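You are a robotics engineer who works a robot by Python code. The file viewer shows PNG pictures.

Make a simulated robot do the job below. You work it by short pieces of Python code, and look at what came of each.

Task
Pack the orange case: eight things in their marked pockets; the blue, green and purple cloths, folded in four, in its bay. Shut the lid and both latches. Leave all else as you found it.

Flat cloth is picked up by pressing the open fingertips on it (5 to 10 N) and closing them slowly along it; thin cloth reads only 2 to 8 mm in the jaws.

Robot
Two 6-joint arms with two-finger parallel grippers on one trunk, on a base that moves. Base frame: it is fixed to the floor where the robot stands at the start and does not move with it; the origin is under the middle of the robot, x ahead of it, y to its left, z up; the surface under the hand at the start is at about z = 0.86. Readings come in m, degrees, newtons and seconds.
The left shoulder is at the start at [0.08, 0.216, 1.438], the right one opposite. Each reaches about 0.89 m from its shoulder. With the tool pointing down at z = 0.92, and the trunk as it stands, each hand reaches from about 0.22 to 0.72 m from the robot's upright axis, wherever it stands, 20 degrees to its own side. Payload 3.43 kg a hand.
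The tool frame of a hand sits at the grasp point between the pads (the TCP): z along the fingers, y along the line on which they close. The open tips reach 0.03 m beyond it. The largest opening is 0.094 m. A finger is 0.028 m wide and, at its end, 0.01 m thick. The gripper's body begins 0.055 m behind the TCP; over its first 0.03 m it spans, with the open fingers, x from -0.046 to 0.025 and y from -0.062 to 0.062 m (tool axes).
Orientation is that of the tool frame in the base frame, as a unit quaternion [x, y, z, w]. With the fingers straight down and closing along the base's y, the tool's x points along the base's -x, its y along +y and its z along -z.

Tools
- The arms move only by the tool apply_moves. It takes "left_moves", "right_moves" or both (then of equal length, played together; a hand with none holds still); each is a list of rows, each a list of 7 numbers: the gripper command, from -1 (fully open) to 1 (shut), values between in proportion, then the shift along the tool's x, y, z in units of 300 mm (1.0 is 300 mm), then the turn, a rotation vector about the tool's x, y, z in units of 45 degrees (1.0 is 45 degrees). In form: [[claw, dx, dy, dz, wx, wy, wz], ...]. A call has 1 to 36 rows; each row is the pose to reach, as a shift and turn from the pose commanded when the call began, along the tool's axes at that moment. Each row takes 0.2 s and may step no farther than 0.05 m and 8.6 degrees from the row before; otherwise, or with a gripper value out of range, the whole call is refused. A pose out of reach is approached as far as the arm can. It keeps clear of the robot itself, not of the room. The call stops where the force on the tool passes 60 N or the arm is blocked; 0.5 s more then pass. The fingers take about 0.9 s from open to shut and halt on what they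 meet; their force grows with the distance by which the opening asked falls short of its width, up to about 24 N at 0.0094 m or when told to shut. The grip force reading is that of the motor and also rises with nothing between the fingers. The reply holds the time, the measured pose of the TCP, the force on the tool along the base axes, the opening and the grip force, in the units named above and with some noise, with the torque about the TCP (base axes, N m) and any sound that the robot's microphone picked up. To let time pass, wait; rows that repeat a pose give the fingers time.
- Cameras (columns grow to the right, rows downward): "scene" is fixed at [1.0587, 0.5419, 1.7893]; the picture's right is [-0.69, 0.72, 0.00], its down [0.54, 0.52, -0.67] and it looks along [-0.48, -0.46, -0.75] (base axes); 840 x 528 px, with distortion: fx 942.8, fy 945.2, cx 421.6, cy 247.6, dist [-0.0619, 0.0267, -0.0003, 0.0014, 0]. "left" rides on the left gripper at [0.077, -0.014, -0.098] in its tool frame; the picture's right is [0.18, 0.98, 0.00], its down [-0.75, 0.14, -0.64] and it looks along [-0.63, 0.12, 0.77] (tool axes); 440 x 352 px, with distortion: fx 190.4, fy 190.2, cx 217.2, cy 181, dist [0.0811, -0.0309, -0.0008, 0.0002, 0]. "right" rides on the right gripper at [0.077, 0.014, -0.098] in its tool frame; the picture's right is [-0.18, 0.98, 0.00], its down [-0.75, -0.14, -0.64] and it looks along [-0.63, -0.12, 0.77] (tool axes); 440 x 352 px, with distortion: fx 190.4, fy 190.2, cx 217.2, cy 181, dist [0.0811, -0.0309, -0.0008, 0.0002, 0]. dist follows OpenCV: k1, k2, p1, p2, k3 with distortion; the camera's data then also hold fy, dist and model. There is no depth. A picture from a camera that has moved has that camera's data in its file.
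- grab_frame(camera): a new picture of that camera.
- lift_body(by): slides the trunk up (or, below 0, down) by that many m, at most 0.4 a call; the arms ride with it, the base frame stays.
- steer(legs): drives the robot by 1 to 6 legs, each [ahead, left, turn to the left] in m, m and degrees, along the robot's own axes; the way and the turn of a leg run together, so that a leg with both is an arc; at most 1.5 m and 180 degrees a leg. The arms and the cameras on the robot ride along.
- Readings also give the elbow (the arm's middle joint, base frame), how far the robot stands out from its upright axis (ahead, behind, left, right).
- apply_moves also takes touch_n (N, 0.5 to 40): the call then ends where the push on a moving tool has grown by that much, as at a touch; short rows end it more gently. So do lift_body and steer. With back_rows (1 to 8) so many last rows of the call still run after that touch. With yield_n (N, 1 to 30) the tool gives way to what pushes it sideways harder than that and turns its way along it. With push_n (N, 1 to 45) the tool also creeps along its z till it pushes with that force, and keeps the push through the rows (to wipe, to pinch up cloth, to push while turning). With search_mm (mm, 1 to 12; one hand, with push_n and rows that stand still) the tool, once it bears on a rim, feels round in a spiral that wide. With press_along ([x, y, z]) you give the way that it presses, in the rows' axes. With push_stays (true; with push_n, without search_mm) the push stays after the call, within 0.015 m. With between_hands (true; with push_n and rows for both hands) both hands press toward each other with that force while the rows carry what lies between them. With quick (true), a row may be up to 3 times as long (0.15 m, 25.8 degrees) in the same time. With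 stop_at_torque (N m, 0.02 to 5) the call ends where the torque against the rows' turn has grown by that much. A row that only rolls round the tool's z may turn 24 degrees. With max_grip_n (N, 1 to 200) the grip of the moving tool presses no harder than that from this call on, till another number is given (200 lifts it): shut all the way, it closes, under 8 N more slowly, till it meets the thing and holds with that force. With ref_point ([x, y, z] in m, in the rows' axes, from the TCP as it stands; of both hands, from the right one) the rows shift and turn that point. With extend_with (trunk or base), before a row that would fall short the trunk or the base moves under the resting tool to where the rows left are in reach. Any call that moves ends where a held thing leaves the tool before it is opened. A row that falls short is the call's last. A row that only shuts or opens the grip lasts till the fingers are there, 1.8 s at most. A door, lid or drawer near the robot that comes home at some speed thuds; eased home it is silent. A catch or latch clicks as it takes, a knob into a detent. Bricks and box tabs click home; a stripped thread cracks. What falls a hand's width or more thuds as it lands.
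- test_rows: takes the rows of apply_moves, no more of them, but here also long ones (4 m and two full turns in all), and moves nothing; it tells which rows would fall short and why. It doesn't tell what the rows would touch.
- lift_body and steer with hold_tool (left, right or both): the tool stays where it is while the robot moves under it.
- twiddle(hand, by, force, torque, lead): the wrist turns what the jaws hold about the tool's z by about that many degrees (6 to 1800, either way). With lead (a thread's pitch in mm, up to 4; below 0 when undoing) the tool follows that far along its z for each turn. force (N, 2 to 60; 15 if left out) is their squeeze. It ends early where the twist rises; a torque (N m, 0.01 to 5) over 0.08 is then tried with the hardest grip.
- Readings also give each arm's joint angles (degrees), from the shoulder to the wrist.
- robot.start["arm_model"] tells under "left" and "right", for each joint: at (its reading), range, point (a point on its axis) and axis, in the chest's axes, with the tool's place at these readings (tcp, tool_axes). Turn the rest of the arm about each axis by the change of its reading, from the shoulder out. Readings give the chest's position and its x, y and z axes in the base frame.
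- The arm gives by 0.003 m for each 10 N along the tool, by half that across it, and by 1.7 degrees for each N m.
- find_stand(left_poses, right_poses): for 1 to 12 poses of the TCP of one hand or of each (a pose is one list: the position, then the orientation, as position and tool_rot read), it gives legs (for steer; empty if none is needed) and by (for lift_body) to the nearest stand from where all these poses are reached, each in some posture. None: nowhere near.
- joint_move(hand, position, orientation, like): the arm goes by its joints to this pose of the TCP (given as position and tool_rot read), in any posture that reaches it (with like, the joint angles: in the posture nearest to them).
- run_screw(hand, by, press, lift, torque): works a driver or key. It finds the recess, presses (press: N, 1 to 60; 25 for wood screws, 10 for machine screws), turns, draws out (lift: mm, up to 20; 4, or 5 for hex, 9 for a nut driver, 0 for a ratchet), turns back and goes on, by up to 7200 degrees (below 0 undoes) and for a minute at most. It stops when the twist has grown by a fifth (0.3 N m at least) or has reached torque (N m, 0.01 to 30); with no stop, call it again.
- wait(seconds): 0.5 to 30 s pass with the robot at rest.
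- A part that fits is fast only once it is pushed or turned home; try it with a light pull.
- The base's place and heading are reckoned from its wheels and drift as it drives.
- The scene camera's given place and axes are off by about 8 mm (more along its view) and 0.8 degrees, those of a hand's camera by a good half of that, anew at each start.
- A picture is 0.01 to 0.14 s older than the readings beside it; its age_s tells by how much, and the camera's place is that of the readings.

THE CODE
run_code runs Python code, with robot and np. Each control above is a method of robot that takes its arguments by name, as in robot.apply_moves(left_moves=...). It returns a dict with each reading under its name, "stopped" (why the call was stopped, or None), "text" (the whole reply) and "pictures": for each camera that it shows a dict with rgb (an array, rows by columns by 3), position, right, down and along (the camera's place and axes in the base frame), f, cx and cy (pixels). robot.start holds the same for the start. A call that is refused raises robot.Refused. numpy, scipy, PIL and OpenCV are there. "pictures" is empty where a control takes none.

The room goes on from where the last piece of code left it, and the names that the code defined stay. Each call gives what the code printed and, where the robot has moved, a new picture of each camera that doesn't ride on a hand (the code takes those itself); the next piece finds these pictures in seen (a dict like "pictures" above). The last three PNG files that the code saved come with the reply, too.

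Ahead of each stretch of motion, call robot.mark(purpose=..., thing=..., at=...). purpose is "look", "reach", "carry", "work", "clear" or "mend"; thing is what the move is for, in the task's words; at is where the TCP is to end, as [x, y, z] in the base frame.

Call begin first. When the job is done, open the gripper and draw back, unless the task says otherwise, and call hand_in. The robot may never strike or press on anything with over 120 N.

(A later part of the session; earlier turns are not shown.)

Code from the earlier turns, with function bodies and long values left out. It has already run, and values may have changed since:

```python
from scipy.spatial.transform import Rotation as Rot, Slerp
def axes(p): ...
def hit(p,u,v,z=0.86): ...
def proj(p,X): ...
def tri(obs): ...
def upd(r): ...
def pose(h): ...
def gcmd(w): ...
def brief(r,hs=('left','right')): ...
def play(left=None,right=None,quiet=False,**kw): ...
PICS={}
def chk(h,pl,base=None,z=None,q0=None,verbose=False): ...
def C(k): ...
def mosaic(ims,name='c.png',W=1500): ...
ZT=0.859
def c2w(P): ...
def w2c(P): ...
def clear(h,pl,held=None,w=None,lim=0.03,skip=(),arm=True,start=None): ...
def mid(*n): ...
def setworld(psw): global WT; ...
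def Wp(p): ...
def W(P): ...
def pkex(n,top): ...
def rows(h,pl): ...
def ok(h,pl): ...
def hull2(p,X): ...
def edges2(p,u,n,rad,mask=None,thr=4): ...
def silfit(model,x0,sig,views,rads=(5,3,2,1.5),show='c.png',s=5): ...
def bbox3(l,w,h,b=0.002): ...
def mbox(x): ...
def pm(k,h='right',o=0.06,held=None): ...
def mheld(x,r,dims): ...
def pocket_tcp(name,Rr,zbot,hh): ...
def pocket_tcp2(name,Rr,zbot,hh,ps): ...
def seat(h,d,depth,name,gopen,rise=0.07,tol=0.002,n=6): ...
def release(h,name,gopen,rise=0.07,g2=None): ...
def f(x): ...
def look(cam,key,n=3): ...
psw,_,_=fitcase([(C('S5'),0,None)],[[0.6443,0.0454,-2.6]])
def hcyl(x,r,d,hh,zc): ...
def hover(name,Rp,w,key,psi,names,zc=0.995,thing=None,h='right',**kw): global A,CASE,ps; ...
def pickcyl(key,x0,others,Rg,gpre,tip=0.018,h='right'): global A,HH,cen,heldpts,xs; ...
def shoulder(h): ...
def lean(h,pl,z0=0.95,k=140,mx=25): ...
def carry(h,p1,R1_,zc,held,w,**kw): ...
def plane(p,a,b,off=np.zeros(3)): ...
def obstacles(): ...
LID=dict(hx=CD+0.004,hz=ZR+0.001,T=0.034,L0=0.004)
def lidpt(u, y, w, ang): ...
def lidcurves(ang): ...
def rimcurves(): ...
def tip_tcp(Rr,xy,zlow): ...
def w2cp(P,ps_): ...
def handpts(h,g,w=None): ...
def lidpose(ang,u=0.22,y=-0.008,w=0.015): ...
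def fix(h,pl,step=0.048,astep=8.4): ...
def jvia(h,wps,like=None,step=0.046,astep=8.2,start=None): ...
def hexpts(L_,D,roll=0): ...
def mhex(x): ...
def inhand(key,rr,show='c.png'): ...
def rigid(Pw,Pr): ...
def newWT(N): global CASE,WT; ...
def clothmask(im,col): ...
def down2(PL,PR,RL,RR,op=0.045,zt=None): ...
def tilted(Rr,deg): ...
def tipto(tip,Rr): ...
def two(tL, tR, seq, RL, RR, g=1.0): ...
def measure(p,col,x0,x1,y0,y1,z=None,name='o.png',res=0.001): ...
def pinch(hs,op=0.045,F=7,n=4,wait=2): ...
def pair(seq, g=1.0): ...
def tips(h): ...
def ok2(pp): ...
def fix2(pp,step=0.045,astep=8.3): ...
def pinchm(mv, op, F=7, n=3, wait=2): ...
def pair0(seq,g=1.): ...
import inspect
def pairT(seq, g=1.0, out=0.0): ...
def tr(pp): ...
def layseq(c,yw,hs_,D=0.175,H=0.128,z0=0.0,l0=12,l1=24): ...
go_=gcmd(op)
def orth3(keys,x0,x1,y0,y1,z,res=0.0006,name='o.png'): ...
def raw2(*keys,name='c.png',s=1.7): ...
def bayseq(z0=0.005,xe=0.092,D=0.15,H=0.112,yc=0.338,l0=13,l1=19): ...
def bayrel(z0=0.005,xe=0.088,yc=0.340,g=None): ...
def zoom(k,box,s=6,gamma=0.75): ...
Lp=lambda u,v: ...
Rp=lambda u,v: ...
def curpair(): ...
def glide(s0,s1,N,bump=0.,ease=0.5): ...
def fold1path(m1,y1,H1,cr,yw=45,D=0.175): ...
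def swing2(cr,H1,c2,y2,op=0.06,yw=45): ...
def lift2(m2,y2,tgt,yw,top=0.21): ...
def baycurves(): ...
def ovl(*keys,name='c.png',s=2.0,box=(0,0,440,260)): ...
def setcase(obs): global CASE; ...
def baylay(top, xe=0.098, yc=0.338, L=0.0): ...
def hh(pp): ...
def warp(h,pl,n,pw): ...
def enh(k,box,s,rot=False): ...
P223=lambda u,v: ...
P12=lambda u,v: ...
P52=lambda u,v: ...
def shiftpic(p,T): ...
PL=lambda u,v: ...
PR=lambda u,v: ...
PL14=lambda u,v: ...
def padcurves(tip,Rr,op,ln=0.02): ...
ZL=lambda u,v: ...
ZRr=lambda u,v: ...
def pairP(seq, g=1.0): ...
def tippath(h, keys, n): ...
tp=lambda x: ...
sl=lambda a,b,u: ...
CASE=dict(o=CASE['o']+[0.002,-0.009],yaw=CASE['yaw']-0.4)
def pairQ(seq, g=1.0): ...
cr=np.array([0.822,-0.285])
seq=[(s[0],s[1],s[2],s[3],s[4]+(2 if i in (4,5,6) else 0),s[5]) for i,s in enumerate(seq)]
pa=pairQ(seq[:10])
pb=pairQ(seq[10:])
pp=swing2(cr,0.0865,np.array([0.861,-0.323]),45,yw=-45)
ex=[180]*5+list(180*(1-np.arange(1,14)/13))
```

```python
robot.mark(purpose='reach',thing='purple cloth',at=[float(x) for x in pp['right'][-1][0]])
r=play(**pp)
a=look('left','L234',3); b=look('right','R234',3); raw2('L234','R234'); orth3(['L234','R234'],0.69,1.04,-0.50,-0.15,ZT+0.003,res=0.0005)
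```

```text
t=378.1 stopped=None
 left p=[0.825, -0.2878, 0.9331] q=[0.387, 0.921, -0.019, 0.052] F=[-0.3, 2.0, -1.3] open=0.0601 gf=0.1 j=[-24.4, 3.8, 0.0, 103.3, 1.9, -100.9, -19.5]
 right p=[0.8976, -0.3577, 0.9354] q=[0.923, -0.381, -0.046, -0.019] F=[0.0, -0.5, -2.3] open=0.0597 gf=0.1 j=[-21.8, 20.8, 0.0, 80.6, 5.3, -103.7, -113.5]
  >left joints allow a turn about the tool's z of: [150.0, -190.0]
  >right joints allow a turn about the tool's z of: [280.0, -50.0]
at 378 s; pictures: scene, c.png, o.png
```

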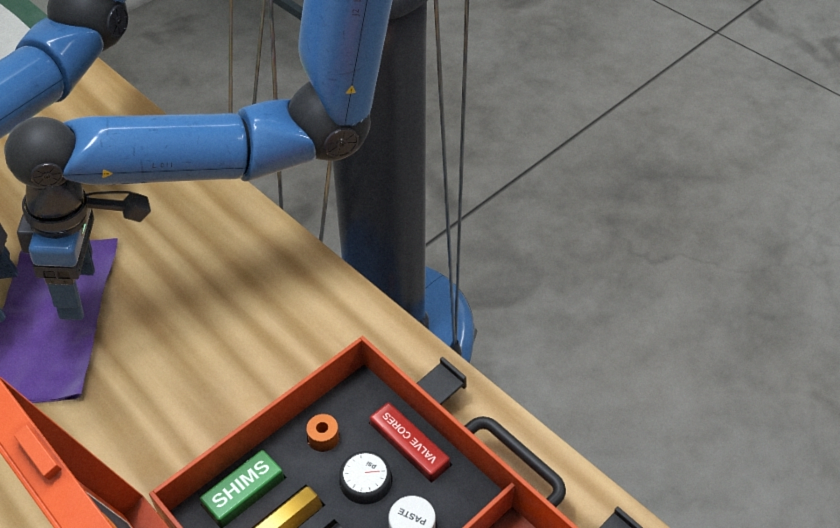

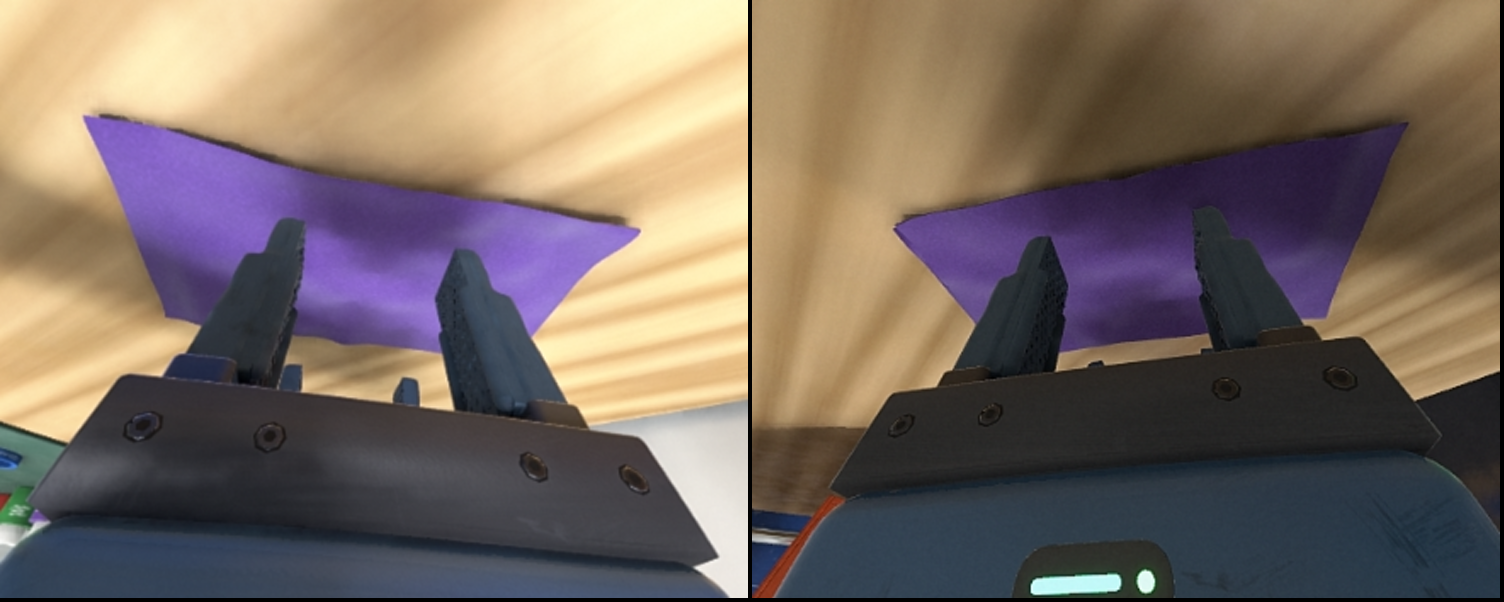

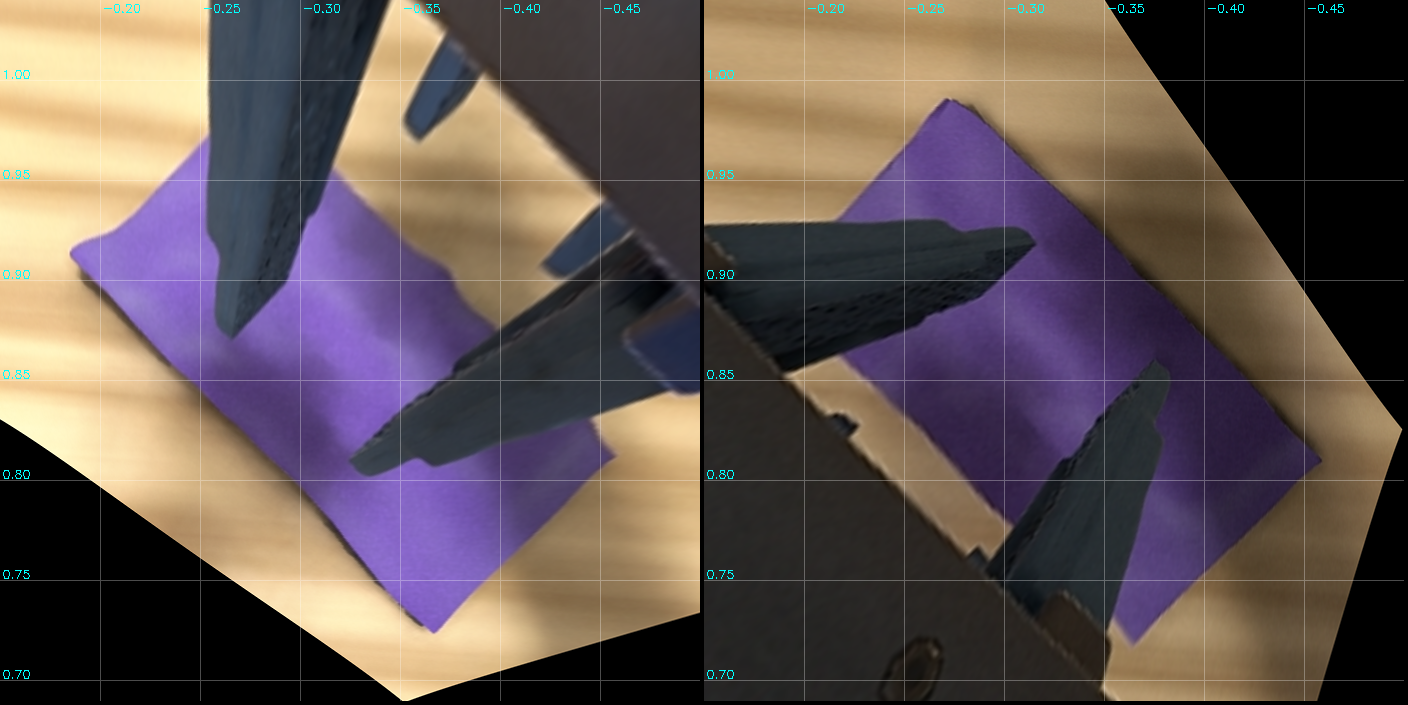

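```python
m2=np.array([0.8598,-0.3222]); y2=44.6; H2=0.0425
pp=pairT([(*m2,0.0445,0.022,0,y2,go_,7),(*m2,H2,0.0075,0,y2,go_,7)]); assert ok2(pp); hh(pp)
robot.mark(purpose='reach',thing='purple cloth',at=[float(x) for x in pp['right'][-1][0]])
r=play(**pp,quiet=True)
robot.mark(purpose='work',thing='purple cloth',at=[float(x) for x in pp['right'][-1][0]])
r=pinch(('left','right'),op=0.06,F=7,n=6,wait=2)
a=look('left','L235',3); b=look('right','R235',3); raw2('L235','R235'); print(curpair())
```

```text
hand-hand mm [18 14]
t=386.8 stopped=None
 left p=[0.8277, -0.2898, 0.8933] q=[0.384, 0.921, -0.025, 0.06] F=[1.4, -0.6, 6.2] open=0.0047 gf=8.3 j=[-24.0, 3.3, 0.0, 96.5, 2.6, -92.9, -19.8]
 right p=[0.8916, -0.353, 0.8938] q=[0.921, -0.385, -0.052, -0.025] F=[-1.4, -1.4, 7.2] open=0.0047 gf=6.2 j=[-22.1, 20.3, 0.0, 73.8, 6.2, -96.4, -113.1]
  >left joints allow a turn about the tool's z of: [150.0, -150.0]
  >right joints allow a turn about the tool's z of: [150.0, -50.0]
[ 0.8595 -0.3223  0.0411  0.0048  0.2054 44.6258  1.      7.0136]
at 387 s; pictures: scene, c.png
```

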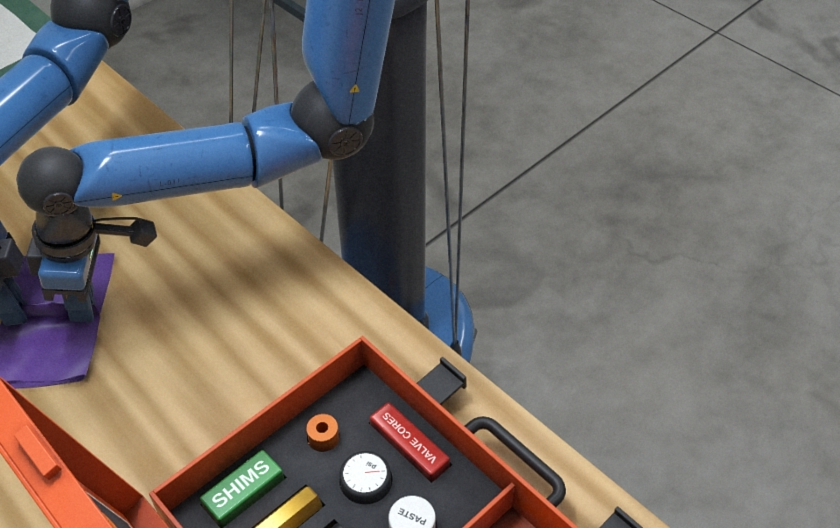

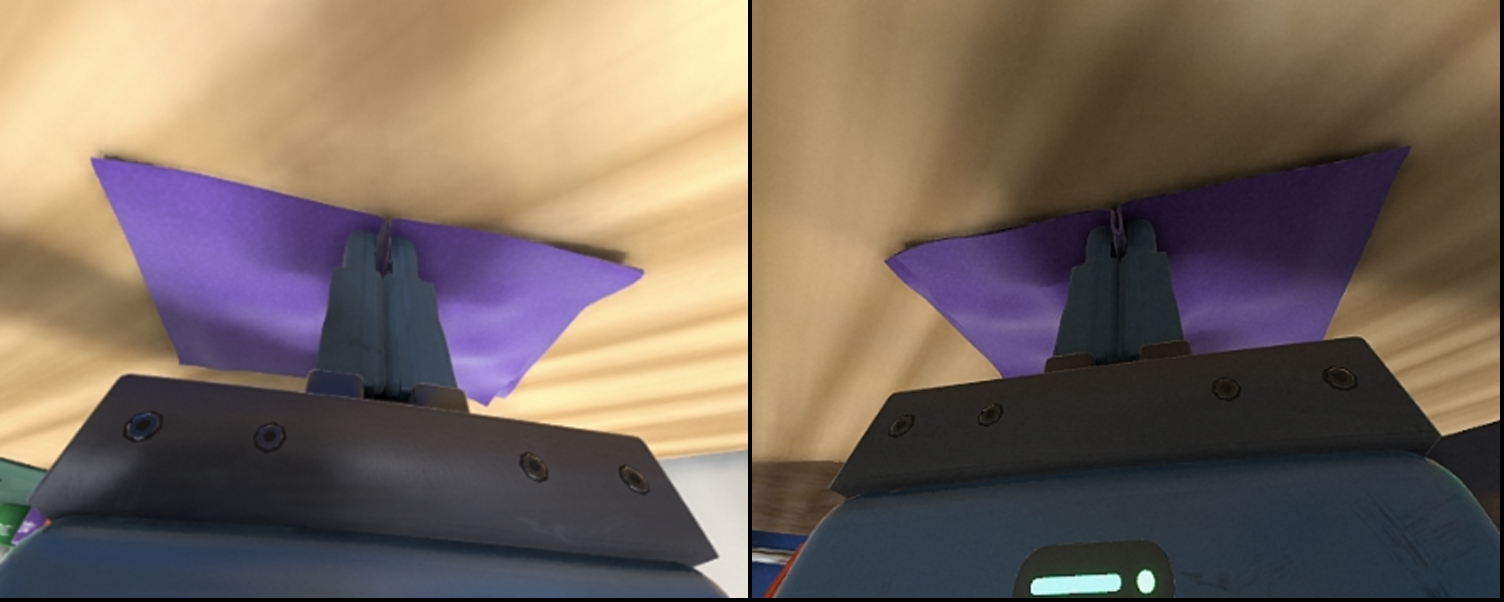

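```python
def lift2(m2,y2,tgt,yw,top=0.21,ln=20):
    sg=np.sign(yw-y2)
    seq=[(*m2,H2,0.018,0,y2),(*m2,H2,0.04,1,y2),(*m2,H2,0.065,3,y2),(*m2,H2,0.09,6,y2),(m2[0]+.002,m2[1]+.002,H2,0.114,10,y2+sg)]
    s0=np.array(seq[-1]); s1=np.array([*tgt,H2,top,ln,yw]); N=9
    for i in range(1,N+1):
        u=i/N; e=0.6*(0.5-0.5*np.cos(np.pi*u))+0.4*u; s=s0+(s1-s0)*e; s[3]=s0[3]+(s1[3]-s0[3])*(1-(1-u)**1.3); s[4]=10+(ln-10)*(1-(1-u)**2); seq.append(tuple(s))
    return pairT(seq,out=7)
pp=lift2(m2,y2,(0.93,-0.215),CASE['yaw'],ln=22); assert ok2(pp); chk('left',pp['left']); chk('right',pp['right']); clear('left',pp['left'])
robot.mark(purpose='carry',thing='purple cloth',at=[float(x) for x in pp['right'][-1][0]])
r=play(**pp)
a=look('left','L236',1); b=look('right','R236',1); raw2('L236','R236')
```

```text
left rows 14 max err 0.0000 at 10 qmin [ -29.    4.    0.   98.  -11. -111.  -87.] qmax [ -3.  14.   0. 122.   8. -96. -18.]
right rows 14 max err 0.0000 at 1 qmin [ -36.   16.    0.   76.   -8. -108. -113.] qmax [-20.  25.   0. 106.  12. -99. -56.]
clearance mm: fing-table 7@0 | rows 14
t=390.2 stopped=None
 left p=[0.9234, -0.1678, 1.0917] q=[0.724, 0.661, 0.085, 0.177] F=[-0.3, -1.0, -2.8] open=0.0043 gf=7.6 j=[-2.9, 13.7, 0.0, 118.5, 7.3, -110.4, -87.2]
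 right p=[0.9182, -0.259, 1.0922] q=[-0.675, 0.711, -0.098, 0.171] F=[-2.7, -3.0, -2.5] open=0.0043 gf=6.2 j=[-35.9, 24.6, 0.0, 101.5, -8.1, -104.5, -56.0]
  >left joints allow a turn about the tool's z of: [80.0, -150.0]
  >right joints allow a turn about the tool's z of: [150.0, -110.0]
at 390 s; pictures: scene, c.png
```

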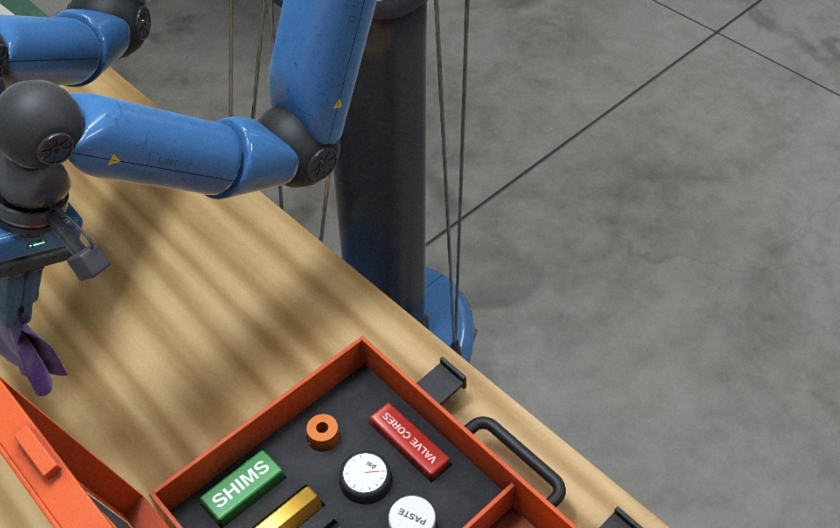

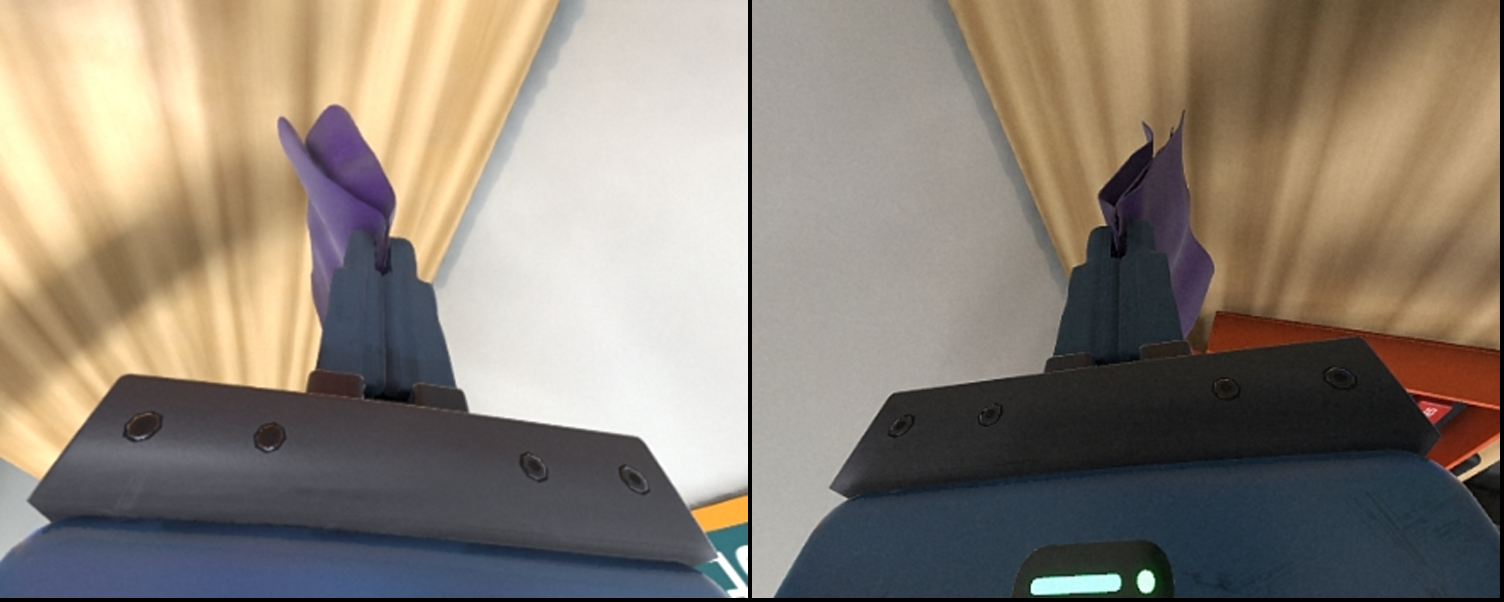

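```python
robot.mark(purpose='carry',thing='purple cloth',at=[0.845,0.17,1.092])
r=upd(robot.steer(legs=[[-0.085,0.425,0]])); brief(r); print(r['robot x, y, heading'],r['chest position'])
a=look('left','L237',3); b=look('right','R237',3)
CASE=dict(o=np.array([0.6497,0.0367]),yaw=-3.9); setworld(psw[0]); ovl('L237','R237')
```

```text
t=394.2 stopped=None
 left p=[0.8403, 0.2533, 1.091] q=[0.727, 0.658, 0.083, 0.177] F=[-1.0, 0.2, -2.1] open=0.0043 gf=7.3 j=[-2.9, 13.6, 0.0, 118.5, 7.4, -110.4, -87.6]
 right p=[0.8351, 0.162, 1.0914] q=[-0.675, 0.711, -0.098, 0.171] F=[0.2, -2.3, -1.6] open=0.0043 gf=6.1 j=[-35.9, 24.5, 0.0, 101.4, -8.1, -104.4, -56.0]
[0.2992, 0.0953, -1.6] [0.3017, 0.0989, 1.4384]
at 394 s; pictures: scene, c.png
```

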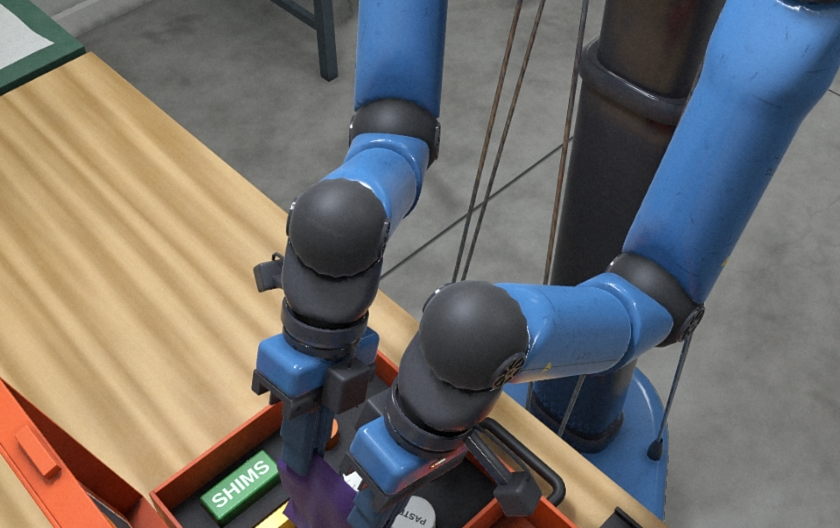

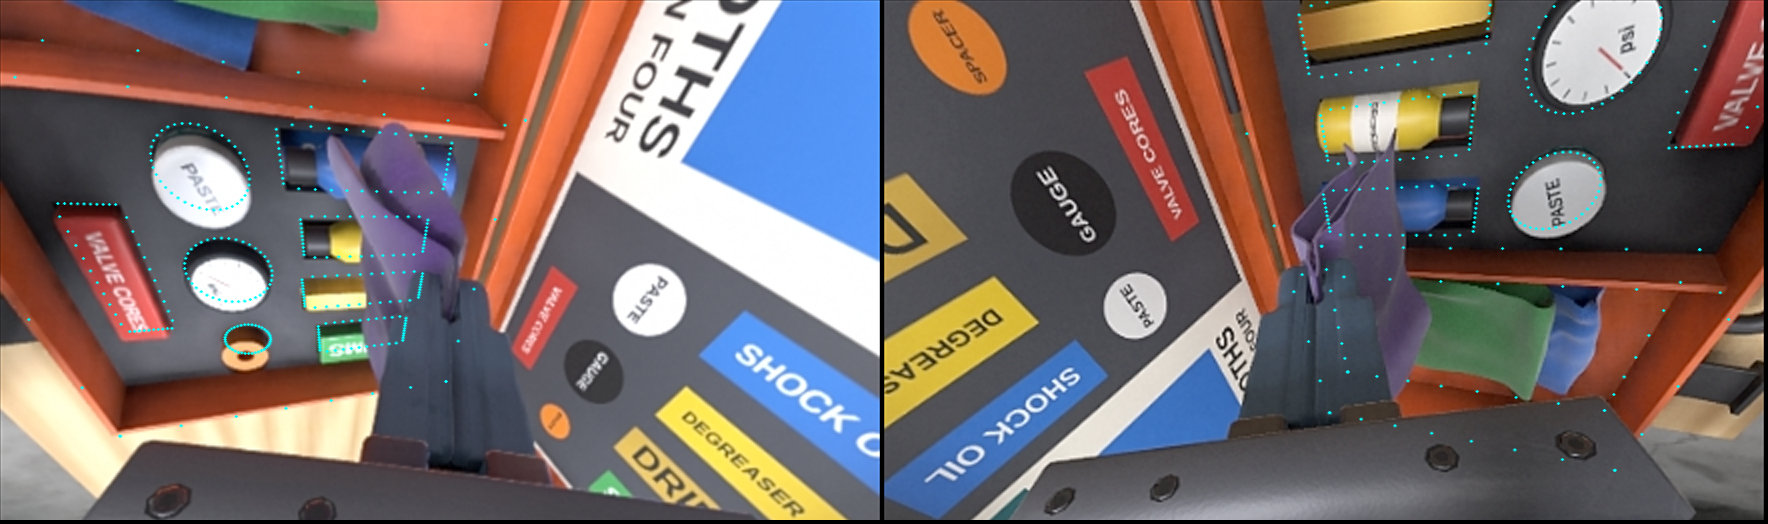

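```python
CASE=dict(o=CASE['o']+[-0.001,-0.002],yaw=CASE['yaw']); setworld(psw[0])
for n,l,r_ in (('green fold left',(224,92),(1252,265)),('green far left',(419,129),(1112,233)),('green far right',(384,256),(1084,110)),('blue fold left',(163,84),(1292,254))):
    X,e=tri([(C('L220'),l[0]/1.7,l[1]/1.7),(C('R220'),(r_[0]-752)/1.7,r_[1]/1.7)]); print(n,np.round(w2c(X),4),np.round(e,4))
def baylay2(top,xe,yc=0.338,x0=0.256,h0=0.118):
    yw=CASE['yaw']; c=curpair(); c0=w2c([*c[:2],0]); e=top+0.012; S=[]
    for u in (0.12,0.32,0.55,0.76,0.92): S.append((c0[0]+(x0-0.004-c0[0])*u,c0[1]+(yc-c0[1])*u,0.21-0.012*u**4,c[4]+(15-c[4])*u))
    S+=[(x0-0.001,yc-0.002,0.18,14),(x0,yc,h0+0.035,13),(x0-0.004,yc,h0+0.012,13),(x0-0.018,yc,h0+0.002,13)]; x1=x0-0.018
    for u,w,l in ((0.15,0.10,13.5),(0.31,0.24,14),(0.47,0.42,15),(0.62,0.60,16),(0.76,0.78,17),(0.88,0.92,18),(0.96,0.98,19),(1,1,19)):
        S.append((x1+(xe-x1)*u,yc,h0+0.002+(e-h0-0.002)*w,l))
    print(np.round(np.array(S),3))
    return pairT([(*c2w([x,y,0])[:2],H2,z,l,yw) for x,y,z,l in S],out=7)
pb=baylay2(0.030,0.122); print(ok2(pb))
for h in pb: clear(h,pb[h],w=0.004); chk(h,pb[h])
```

```text
green fold left [0.0748 0.4081 0.8893] [0.0023 0.0023]
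green far left [0.2117 0.3933 0.8652] [0.0025 0.0025]
green far right [0.2059 0.2775 0.876 ] [0.0028 0.0028]
blue fold left [0.0435 0.4042 0.8777] [0.0018 0.0018]
[[ 0.195  0.203  0.21  20.839]
 [ 0.208  0.234  0.21  19.512]
 [ 0.223  0.269  0.209 17.986]
 [ 0.237  0.301  0.206 16.592]
 [ 0.247  0.326  0.201 15.531]
 [ 0.255  0.336  0.18  14.   ]
 [ 0.256  0.338  0.153 13.   ]
 [ 0.252  0.338  0.13  13.   ]
 [ 0.238  0.338  0.12  13.   ]
 [ 0.221  0.338  0.112 13.5  ]
 [ 0.202  0.338  0.101 14.   ]
 [ 0.183  0.338  0.087 15.   ]
 [ 0.166  0.338  0.073 16.   ]
 [ 0.15   0.338  0.059 17.   ]
 [ 0.136  0.338  0.048 18.   ]
 [ 0.127  0.338  0.044 19.   ]
 [ 0.122  0.338  0.042 19.   ]]
True
clearance mm: all > 30 | rows 17
left rows 17 max err 0.0000 at 5 qmin [  -0.    1.    0.   86.    8. -113. -114.] qmax [ 22.  29.   0. 117.  14. -90. -89.]
clearance mm: all > 30 | rows 17
right rows 17 max err 0.0000 at 12 qmin [ -52.   28.    0.   32.  -12. -104.  -55.] qmax [-37.  56.   0.  98.  -4. -74. -35.]
at 394 s; pictures: scene
```

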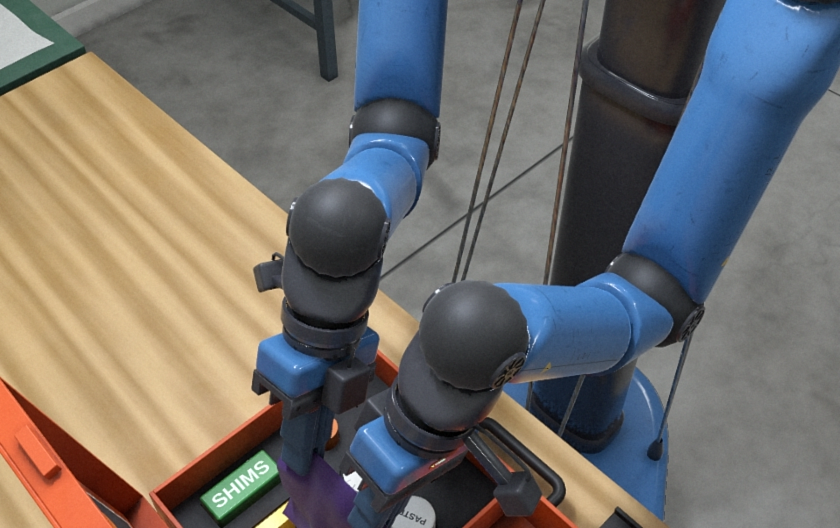

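```python
pb=baylay2(0.028,0.116); assert ok2(pb)
robot.mark(purpose='carry',thing='purple cloth',at=[float(x) for x in pb['right'][-1][0]])
r=play(**pb)
a=look('left','L238',2); b=look('right','R238',2); raw2('L238','R238')
```

```text
[[ 0.195  0.203  0.21  20.839]
 [ 0.208  0.234  0.21  19.512]
 [ 0.223  0.269  0.209 17.986]
 [ 0.237  0.301  0.206 16.592]
 [ 0.247  0.326  0.201 15.531]
 [ 0.255  0.336  0.18  14.   ]
 [ 0.256  0.338  0.153 13.   ]
 [ 0.252  0.338  0.13  13.   ]
 [ 0.238  0.338  0.12  13.   ]
 [ 0.22   0.338  0.112 13.5  ]
 [ 0.2    0.338  0.101 14.   ]
 [ 0.181  0.338  0.086 15.   ]
 [ 0.162  0.338  0.072 16.   ]
 [ 0.145  0.338  0.058 17.   ]
 [ 0.131  0.338  0.046 18.   ]
 [ 0.121  0.338  0.042 19.   ]
 [ 0.116  0.338  0.04  19.   ]]
t=397.9 stopped=None
 left p=[0.781, 0.4097, 0.9276] q=[0.727, 0.665, 0.069, 0.161] F=[-0.1, 0.5, -1.9] open=0.0043 gf=7.6 j=[22.6, 0.0, 0.0, 104.6, 14.2, -90.1, -114.4]
 right p=[0.7757, 0.3186, 0.9276] q=[-0.679, 0.713, -0.078, 0.156] F=[0.8, -1.9, -2.3] open=0.0043 gf=6.4 j=[-52.9, 30.4, 0.0, 61.9, -11.6, -75.8, -34.4]
  >left joints allow a turn about the tool's z of: [50.0, -150.0]
  >right joints allow a turn about the tool's z of: [150.0, -130.0]
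at 398 s; pictures: scene, c.png
```

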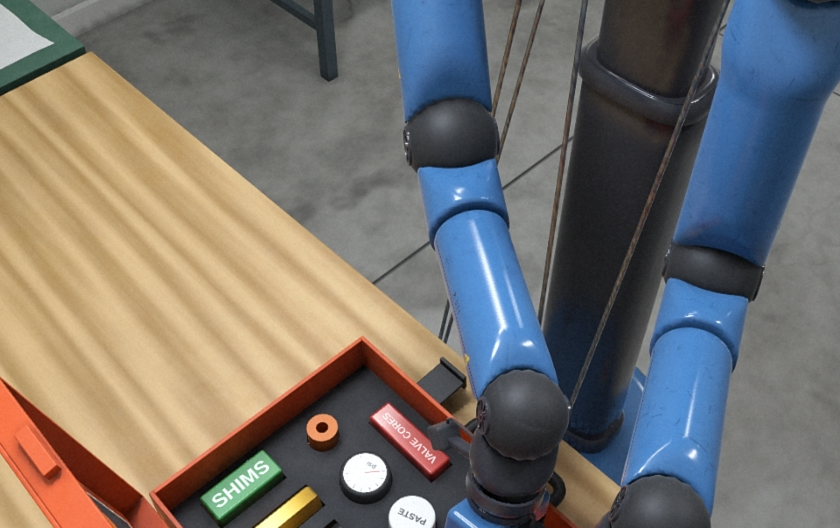

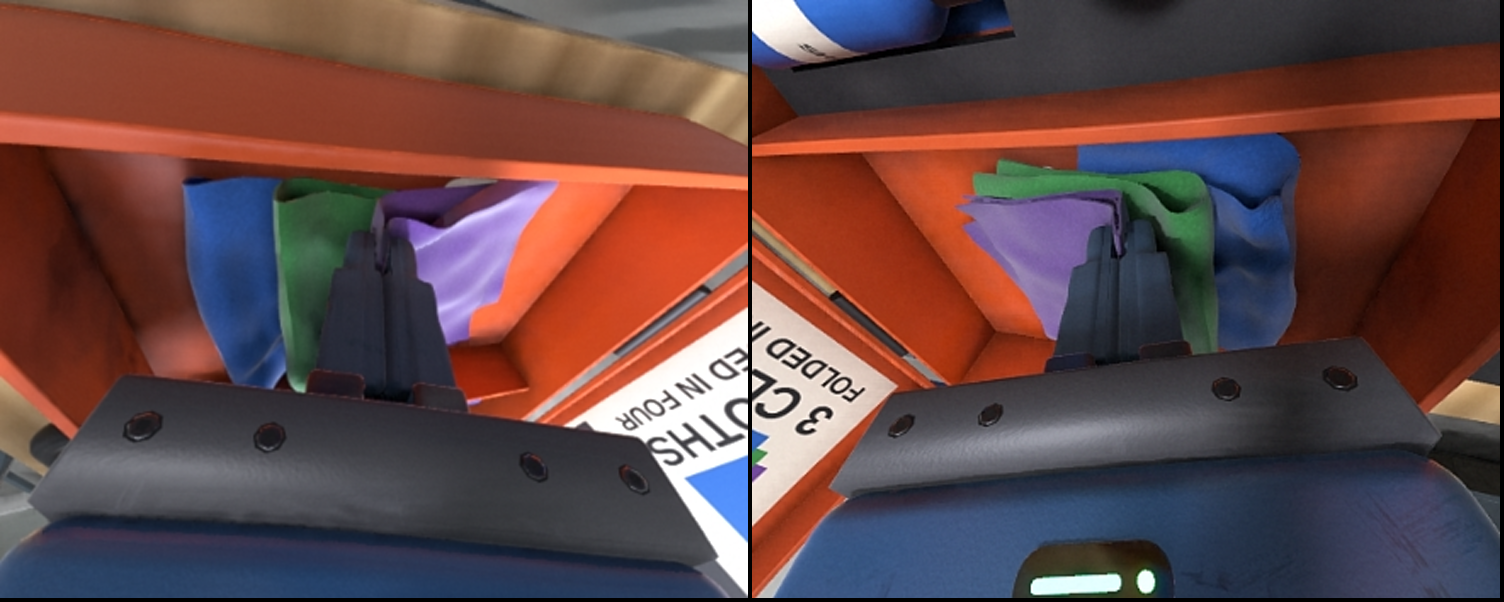

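```python
pb=pairT(bayrel(z0=0.028,xe=0.116,yc=0.338)[:-2]+[(*c2w([0.118,0.338,0])[:2],0.048,0.15,17,CASE['yaw'],gcmd(0.022))],out=7); assert ok2(pb)
robot.mark(purpose='clear',thing='purple cloth',at=[float(x) for x in pb['right'][-1][0]])
r=play(**pb)
a=look('left','L239',5); b=look('right','R239',5); s=look('scene','S239',4); raw2('L239','R239'); orth3(['L239','R239'],0.64,0.98,0.24,0.50,0.885,res=0.0005)
```

```text
t=400.0 stopped=None
 left p=[0.7843, 0.4167, 1.0375] q=[0.729, 0.667, 0.054, 0.148] F=[-1.6, -0.7, -1.6] open=0.0222 gf=0.0 j=[23.0, 7.4, 0.0, 117.0, 14.7, -111.6, -109.7]
 right p=[0.7779, 0.3136, 1.0375] q=[-0.681, 0.715, -0.069, 0.145] F=[-2.7, -1.3, -0.9] open=0.0222 gf=0.0 j=[-52.0, 32.4, 0.0, 78.7, -9.9, -95.3, -38.9]
  >left joints allow a turn about the tool's z of: [60.0, -280.0]
  >right joints allow a turn about the tool's z of: [210.0, -130.0]
at 400 s; pictures: scene, c.png, o.png
```

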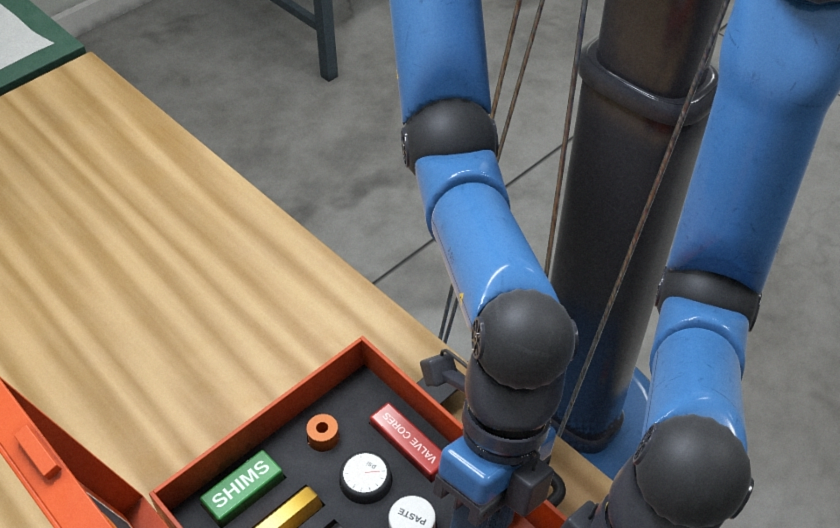

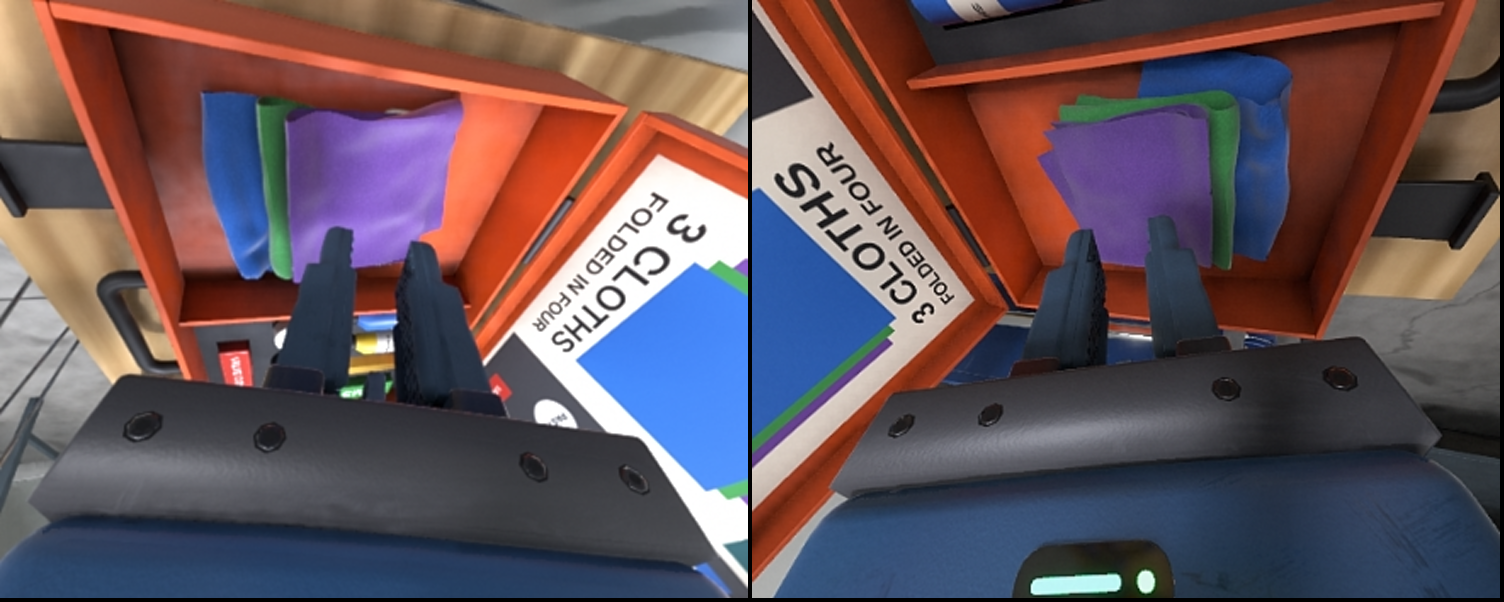

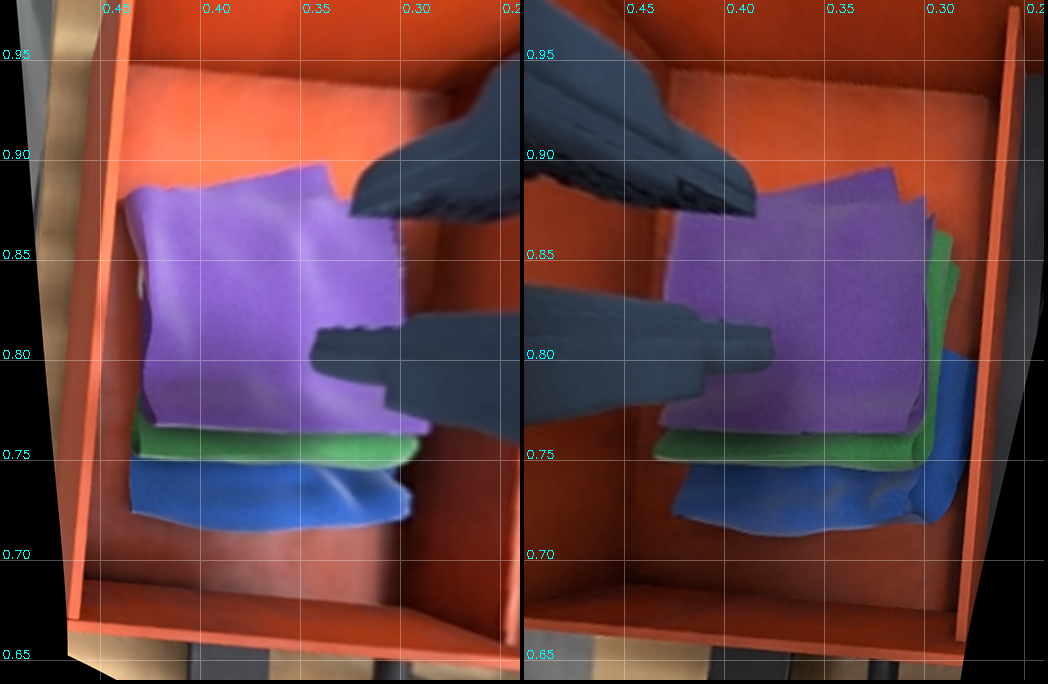

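```python
mosaic([zoom('L239',(0,65,90,145),7,0.6),zoom('R239',(355,85,440,160),7,0.45),zoom('S201',(405,345,485,420),7,0.7),zoom('S201',(0,405,80,500),6,0.8),zoom('S201',(590,495,660,528),7,0.7)],'c.png',W=1900)
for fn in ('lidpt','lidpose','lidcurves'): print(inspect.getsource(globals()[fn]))
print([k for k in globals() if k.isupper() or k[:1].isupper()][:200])
```

```text
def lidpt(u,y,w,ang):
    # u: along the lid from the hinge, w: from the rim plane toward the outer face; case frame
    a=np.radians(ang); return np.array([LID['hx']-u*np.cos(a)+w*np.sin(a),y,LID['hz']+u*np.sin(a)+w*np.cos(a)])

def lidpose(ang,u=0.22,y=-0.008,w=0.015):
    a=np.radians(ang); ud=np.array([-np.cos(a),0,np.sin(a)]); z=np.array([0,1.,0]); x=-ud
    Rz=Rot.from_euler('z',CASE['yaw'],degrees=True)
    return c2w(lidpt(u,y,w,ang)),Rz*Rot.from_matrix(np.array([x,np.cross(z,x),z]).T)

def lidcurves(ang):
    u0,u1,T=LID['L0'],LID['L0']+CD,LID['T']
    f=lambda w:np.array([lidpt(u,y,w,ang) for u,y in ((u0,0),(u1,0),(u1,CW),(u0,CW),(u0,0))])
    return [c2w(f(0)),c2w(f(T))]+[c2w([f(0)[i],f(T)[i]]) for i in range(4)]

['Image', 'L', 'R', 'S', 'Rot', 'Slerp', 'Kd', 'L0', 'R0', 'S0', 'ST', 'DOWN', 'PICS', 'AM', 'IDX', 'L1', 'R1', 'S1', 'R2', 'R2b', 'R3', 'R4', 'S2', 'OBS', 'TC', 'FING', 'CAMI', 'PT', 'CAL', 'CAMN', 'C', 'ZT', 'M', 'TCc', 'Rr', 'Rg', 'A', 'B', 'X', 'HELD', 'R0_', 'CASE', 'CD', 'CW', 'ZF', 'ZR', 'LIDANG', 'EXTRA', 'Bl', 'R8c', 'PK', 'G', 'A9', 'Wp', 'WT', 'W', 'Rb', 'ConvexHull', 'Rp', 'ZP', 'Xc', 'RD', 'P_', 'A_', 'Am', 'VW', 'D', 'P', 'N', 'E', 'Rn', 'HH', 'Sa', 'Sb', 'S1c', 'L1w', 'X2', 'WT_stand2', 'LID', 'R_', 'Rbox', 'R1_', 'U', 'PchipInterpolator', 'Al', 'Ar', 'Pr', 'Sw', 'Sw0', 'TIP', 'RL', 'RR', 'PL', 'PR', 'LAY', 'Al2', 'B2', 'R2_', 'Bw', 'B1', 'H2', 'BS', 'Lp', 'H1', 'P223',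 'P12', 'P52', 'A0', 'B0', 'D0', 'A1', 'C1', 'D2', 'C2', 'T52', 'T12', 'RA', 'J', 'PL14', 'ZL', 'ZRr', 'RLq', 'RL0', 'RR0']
at 400 s; pictures: c.png
```

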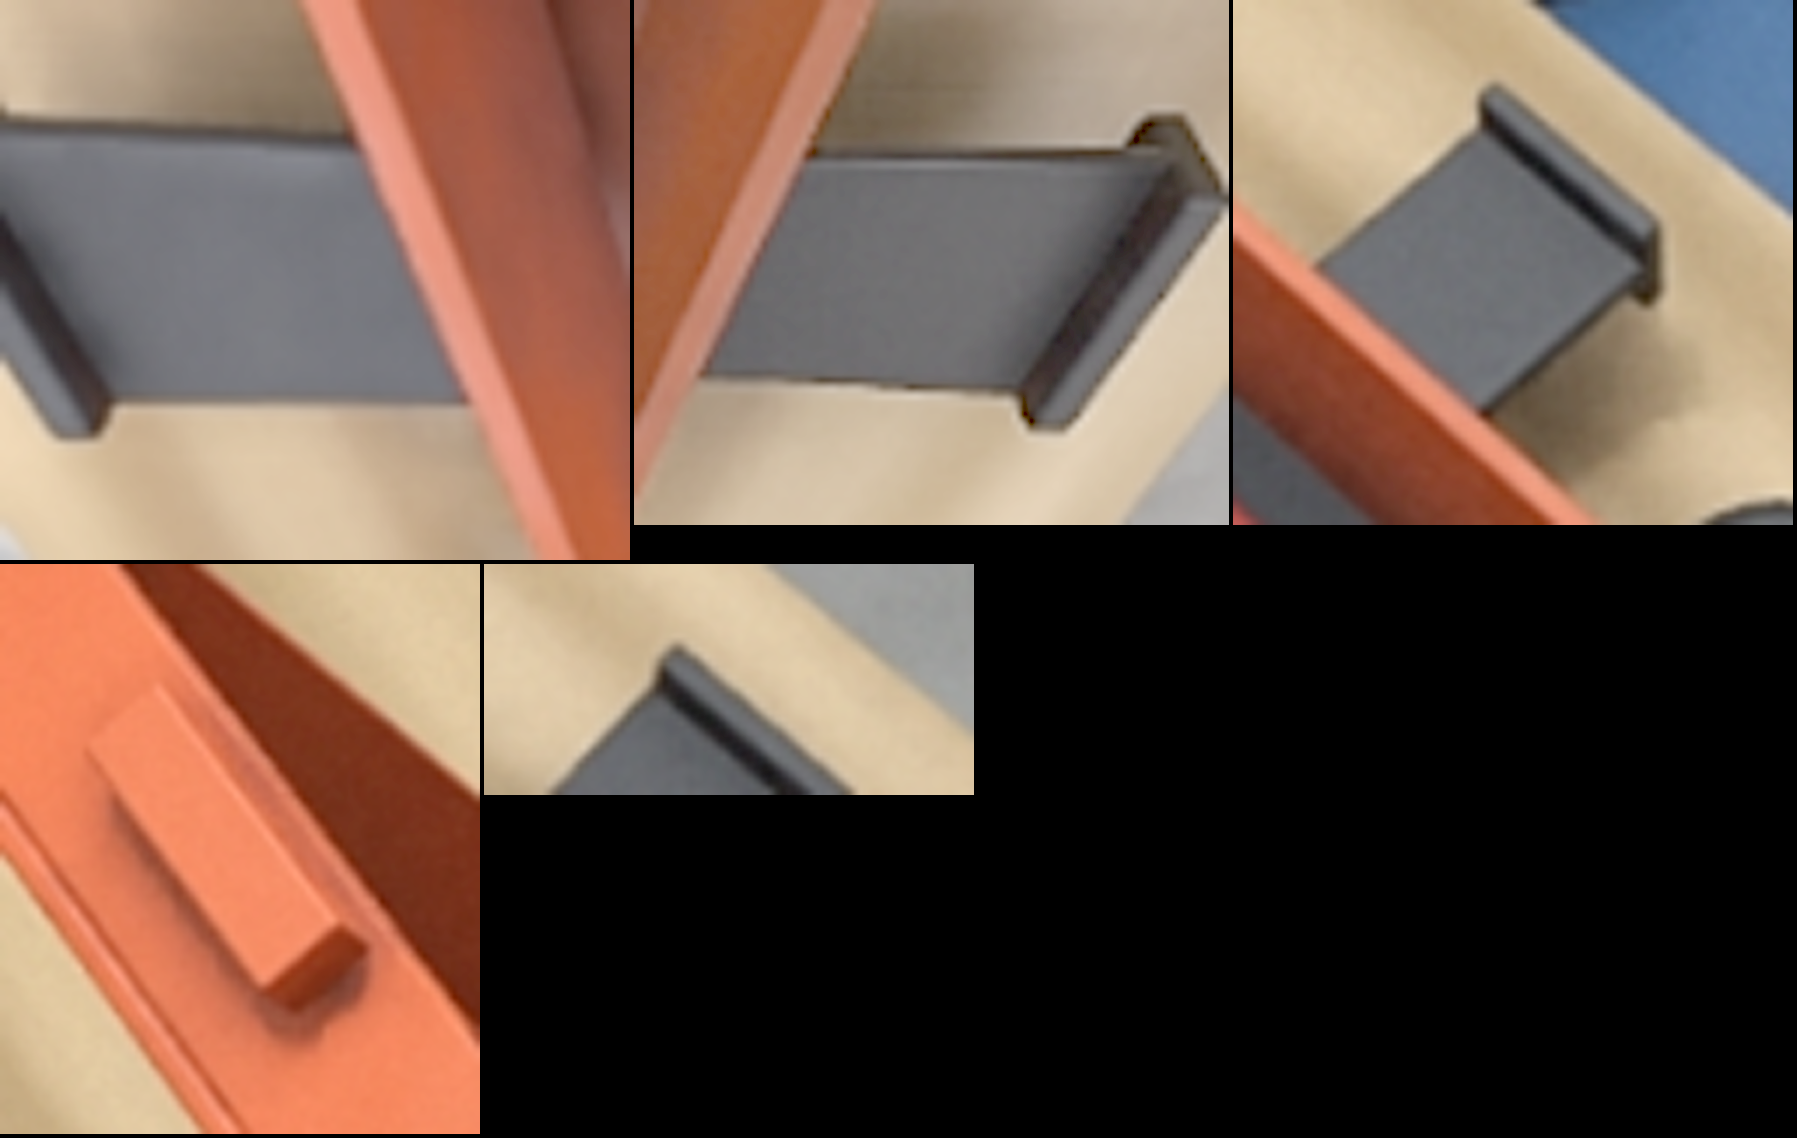

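```python
Lz=lambda u,v:(C('L239'),(u+.5)/7-.5,65+(v+.5)/7-.5); Rz_=lambda u,v:(C('R239'),355+(u-634+.5)/7-.5,85+(v+.5)/7-.5)
for n,l,r_ in (('hook top right end',(80,436),(1207,197)),('hook root right end',(112,402),(1162,168))):
    X,e=tri([Lz(*l),Rz_(*r_)]); print(n,np.round(w2c(X),4),np.round(e,4))
for zz in (0.885,0.895,0.905): print(zz,'left latch ends',np.round(w2c(hit(*Rz_(1207,197),zz)),4),np.round(w2c(hit(*Rz_(1048,428),zz)),4),'right latch',np.round(w2c(hit(Wp(C('S201')),405+(1492-1233)/7,345+88/7,zz)),4),np.round(w2c(hit(Wp(C('S201')),405+(1652-1233)/7,345+225/7,zz)),4))
print(LID)
# which stored hand pictures look at the case's front wall?
ims=[]
for k in PICS:
    if k[0]=='S': continue
    try: p=C(k)
    except Exception: continue
    for yy in (0.095,0.345):
        X=c2w([-0.02,yy,0.895]); c=(X-np.array(p['position']))@axes(p); pc=w2c(p['position'])
        if c[2]>0.05 and pc[0]<0.0:
            u=proj(p,X[None])[0]
            if 10<u[0]<430 and 10<u[1]<230 and np.hypot(c[0],c[1])/c[2]<1.5: print(k,yy,np.round(u),np.round(pc,3))
```

```text
hook top right end [-0.0584  0.3318  0.8982] [0.0008 0.0008]
hook root right end [-0.0568  0.3322  0.8899] [0.0004 0.0004]
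0.885 left latch ends [-0.0672  0.3399  0.885 ] [-0.0668  0.3811  0.885 ] right latch [-0.0684  0.0638  0.885 ] [-0.0684  0.1017  0.885 ]
0.895 left latch ends [-0.0612  0.334   0.895 ] [-0.0609  0.3734  0.895 ] right latch [-0.0634  0.0687  0.895 ] [-0.0634  0.1062  0.895 ]
0.905 left latch ends [-0.0553  0.328   0.905 ] [-0.055   0.3657  0.905 ] right latch [-0.0584  0.0736  0.905 ] [-0.0584  0.1106  0.905 ]
{'hx': 0.29, 'hz': 0.93, 'T': 0.03, 'L0': 0.004}
L1 0.345 [268.  33.] [-0.221  0.222  1.225]
L0 0.095 [ 17. 134.] [-0.186  0.299  1.11 ]
L0 0.345 [221. 177.] [-0.186  0.299  1.11 ]
R5 0.095 [132.  79.] [-0.067 -0.196  1.043]
R5 0.345 [82. 22.] [-0.067 -0.196  1.043]
R6 0.095 [ 99. 110.] [-0.017 -0.142  1.009]
R6 0.345 [51. 49.] [-0.017 -0.142  1.009]
R7 0.095 [230. 167.] [-0.294  0.101  1.104]
R7 0.345 [385. 146.] [-0.294  0.101  1.104]
at 400 s; pictures: none, as the robot has not moved
```

```python
mosaic([zoom('R7',(195,135,275,200),8,0.55),zoom('R7',(345,110,425,175),8,0.55),zoom('L0',(185,140,260,205),8,0.7),zoom('R5',(85,40,175,115),7,0.55),zoom('R6',(50,60,150,150),6,0.55)],'c.png',W=1950)
```

```text
at 400 s; pictures: c.png
```

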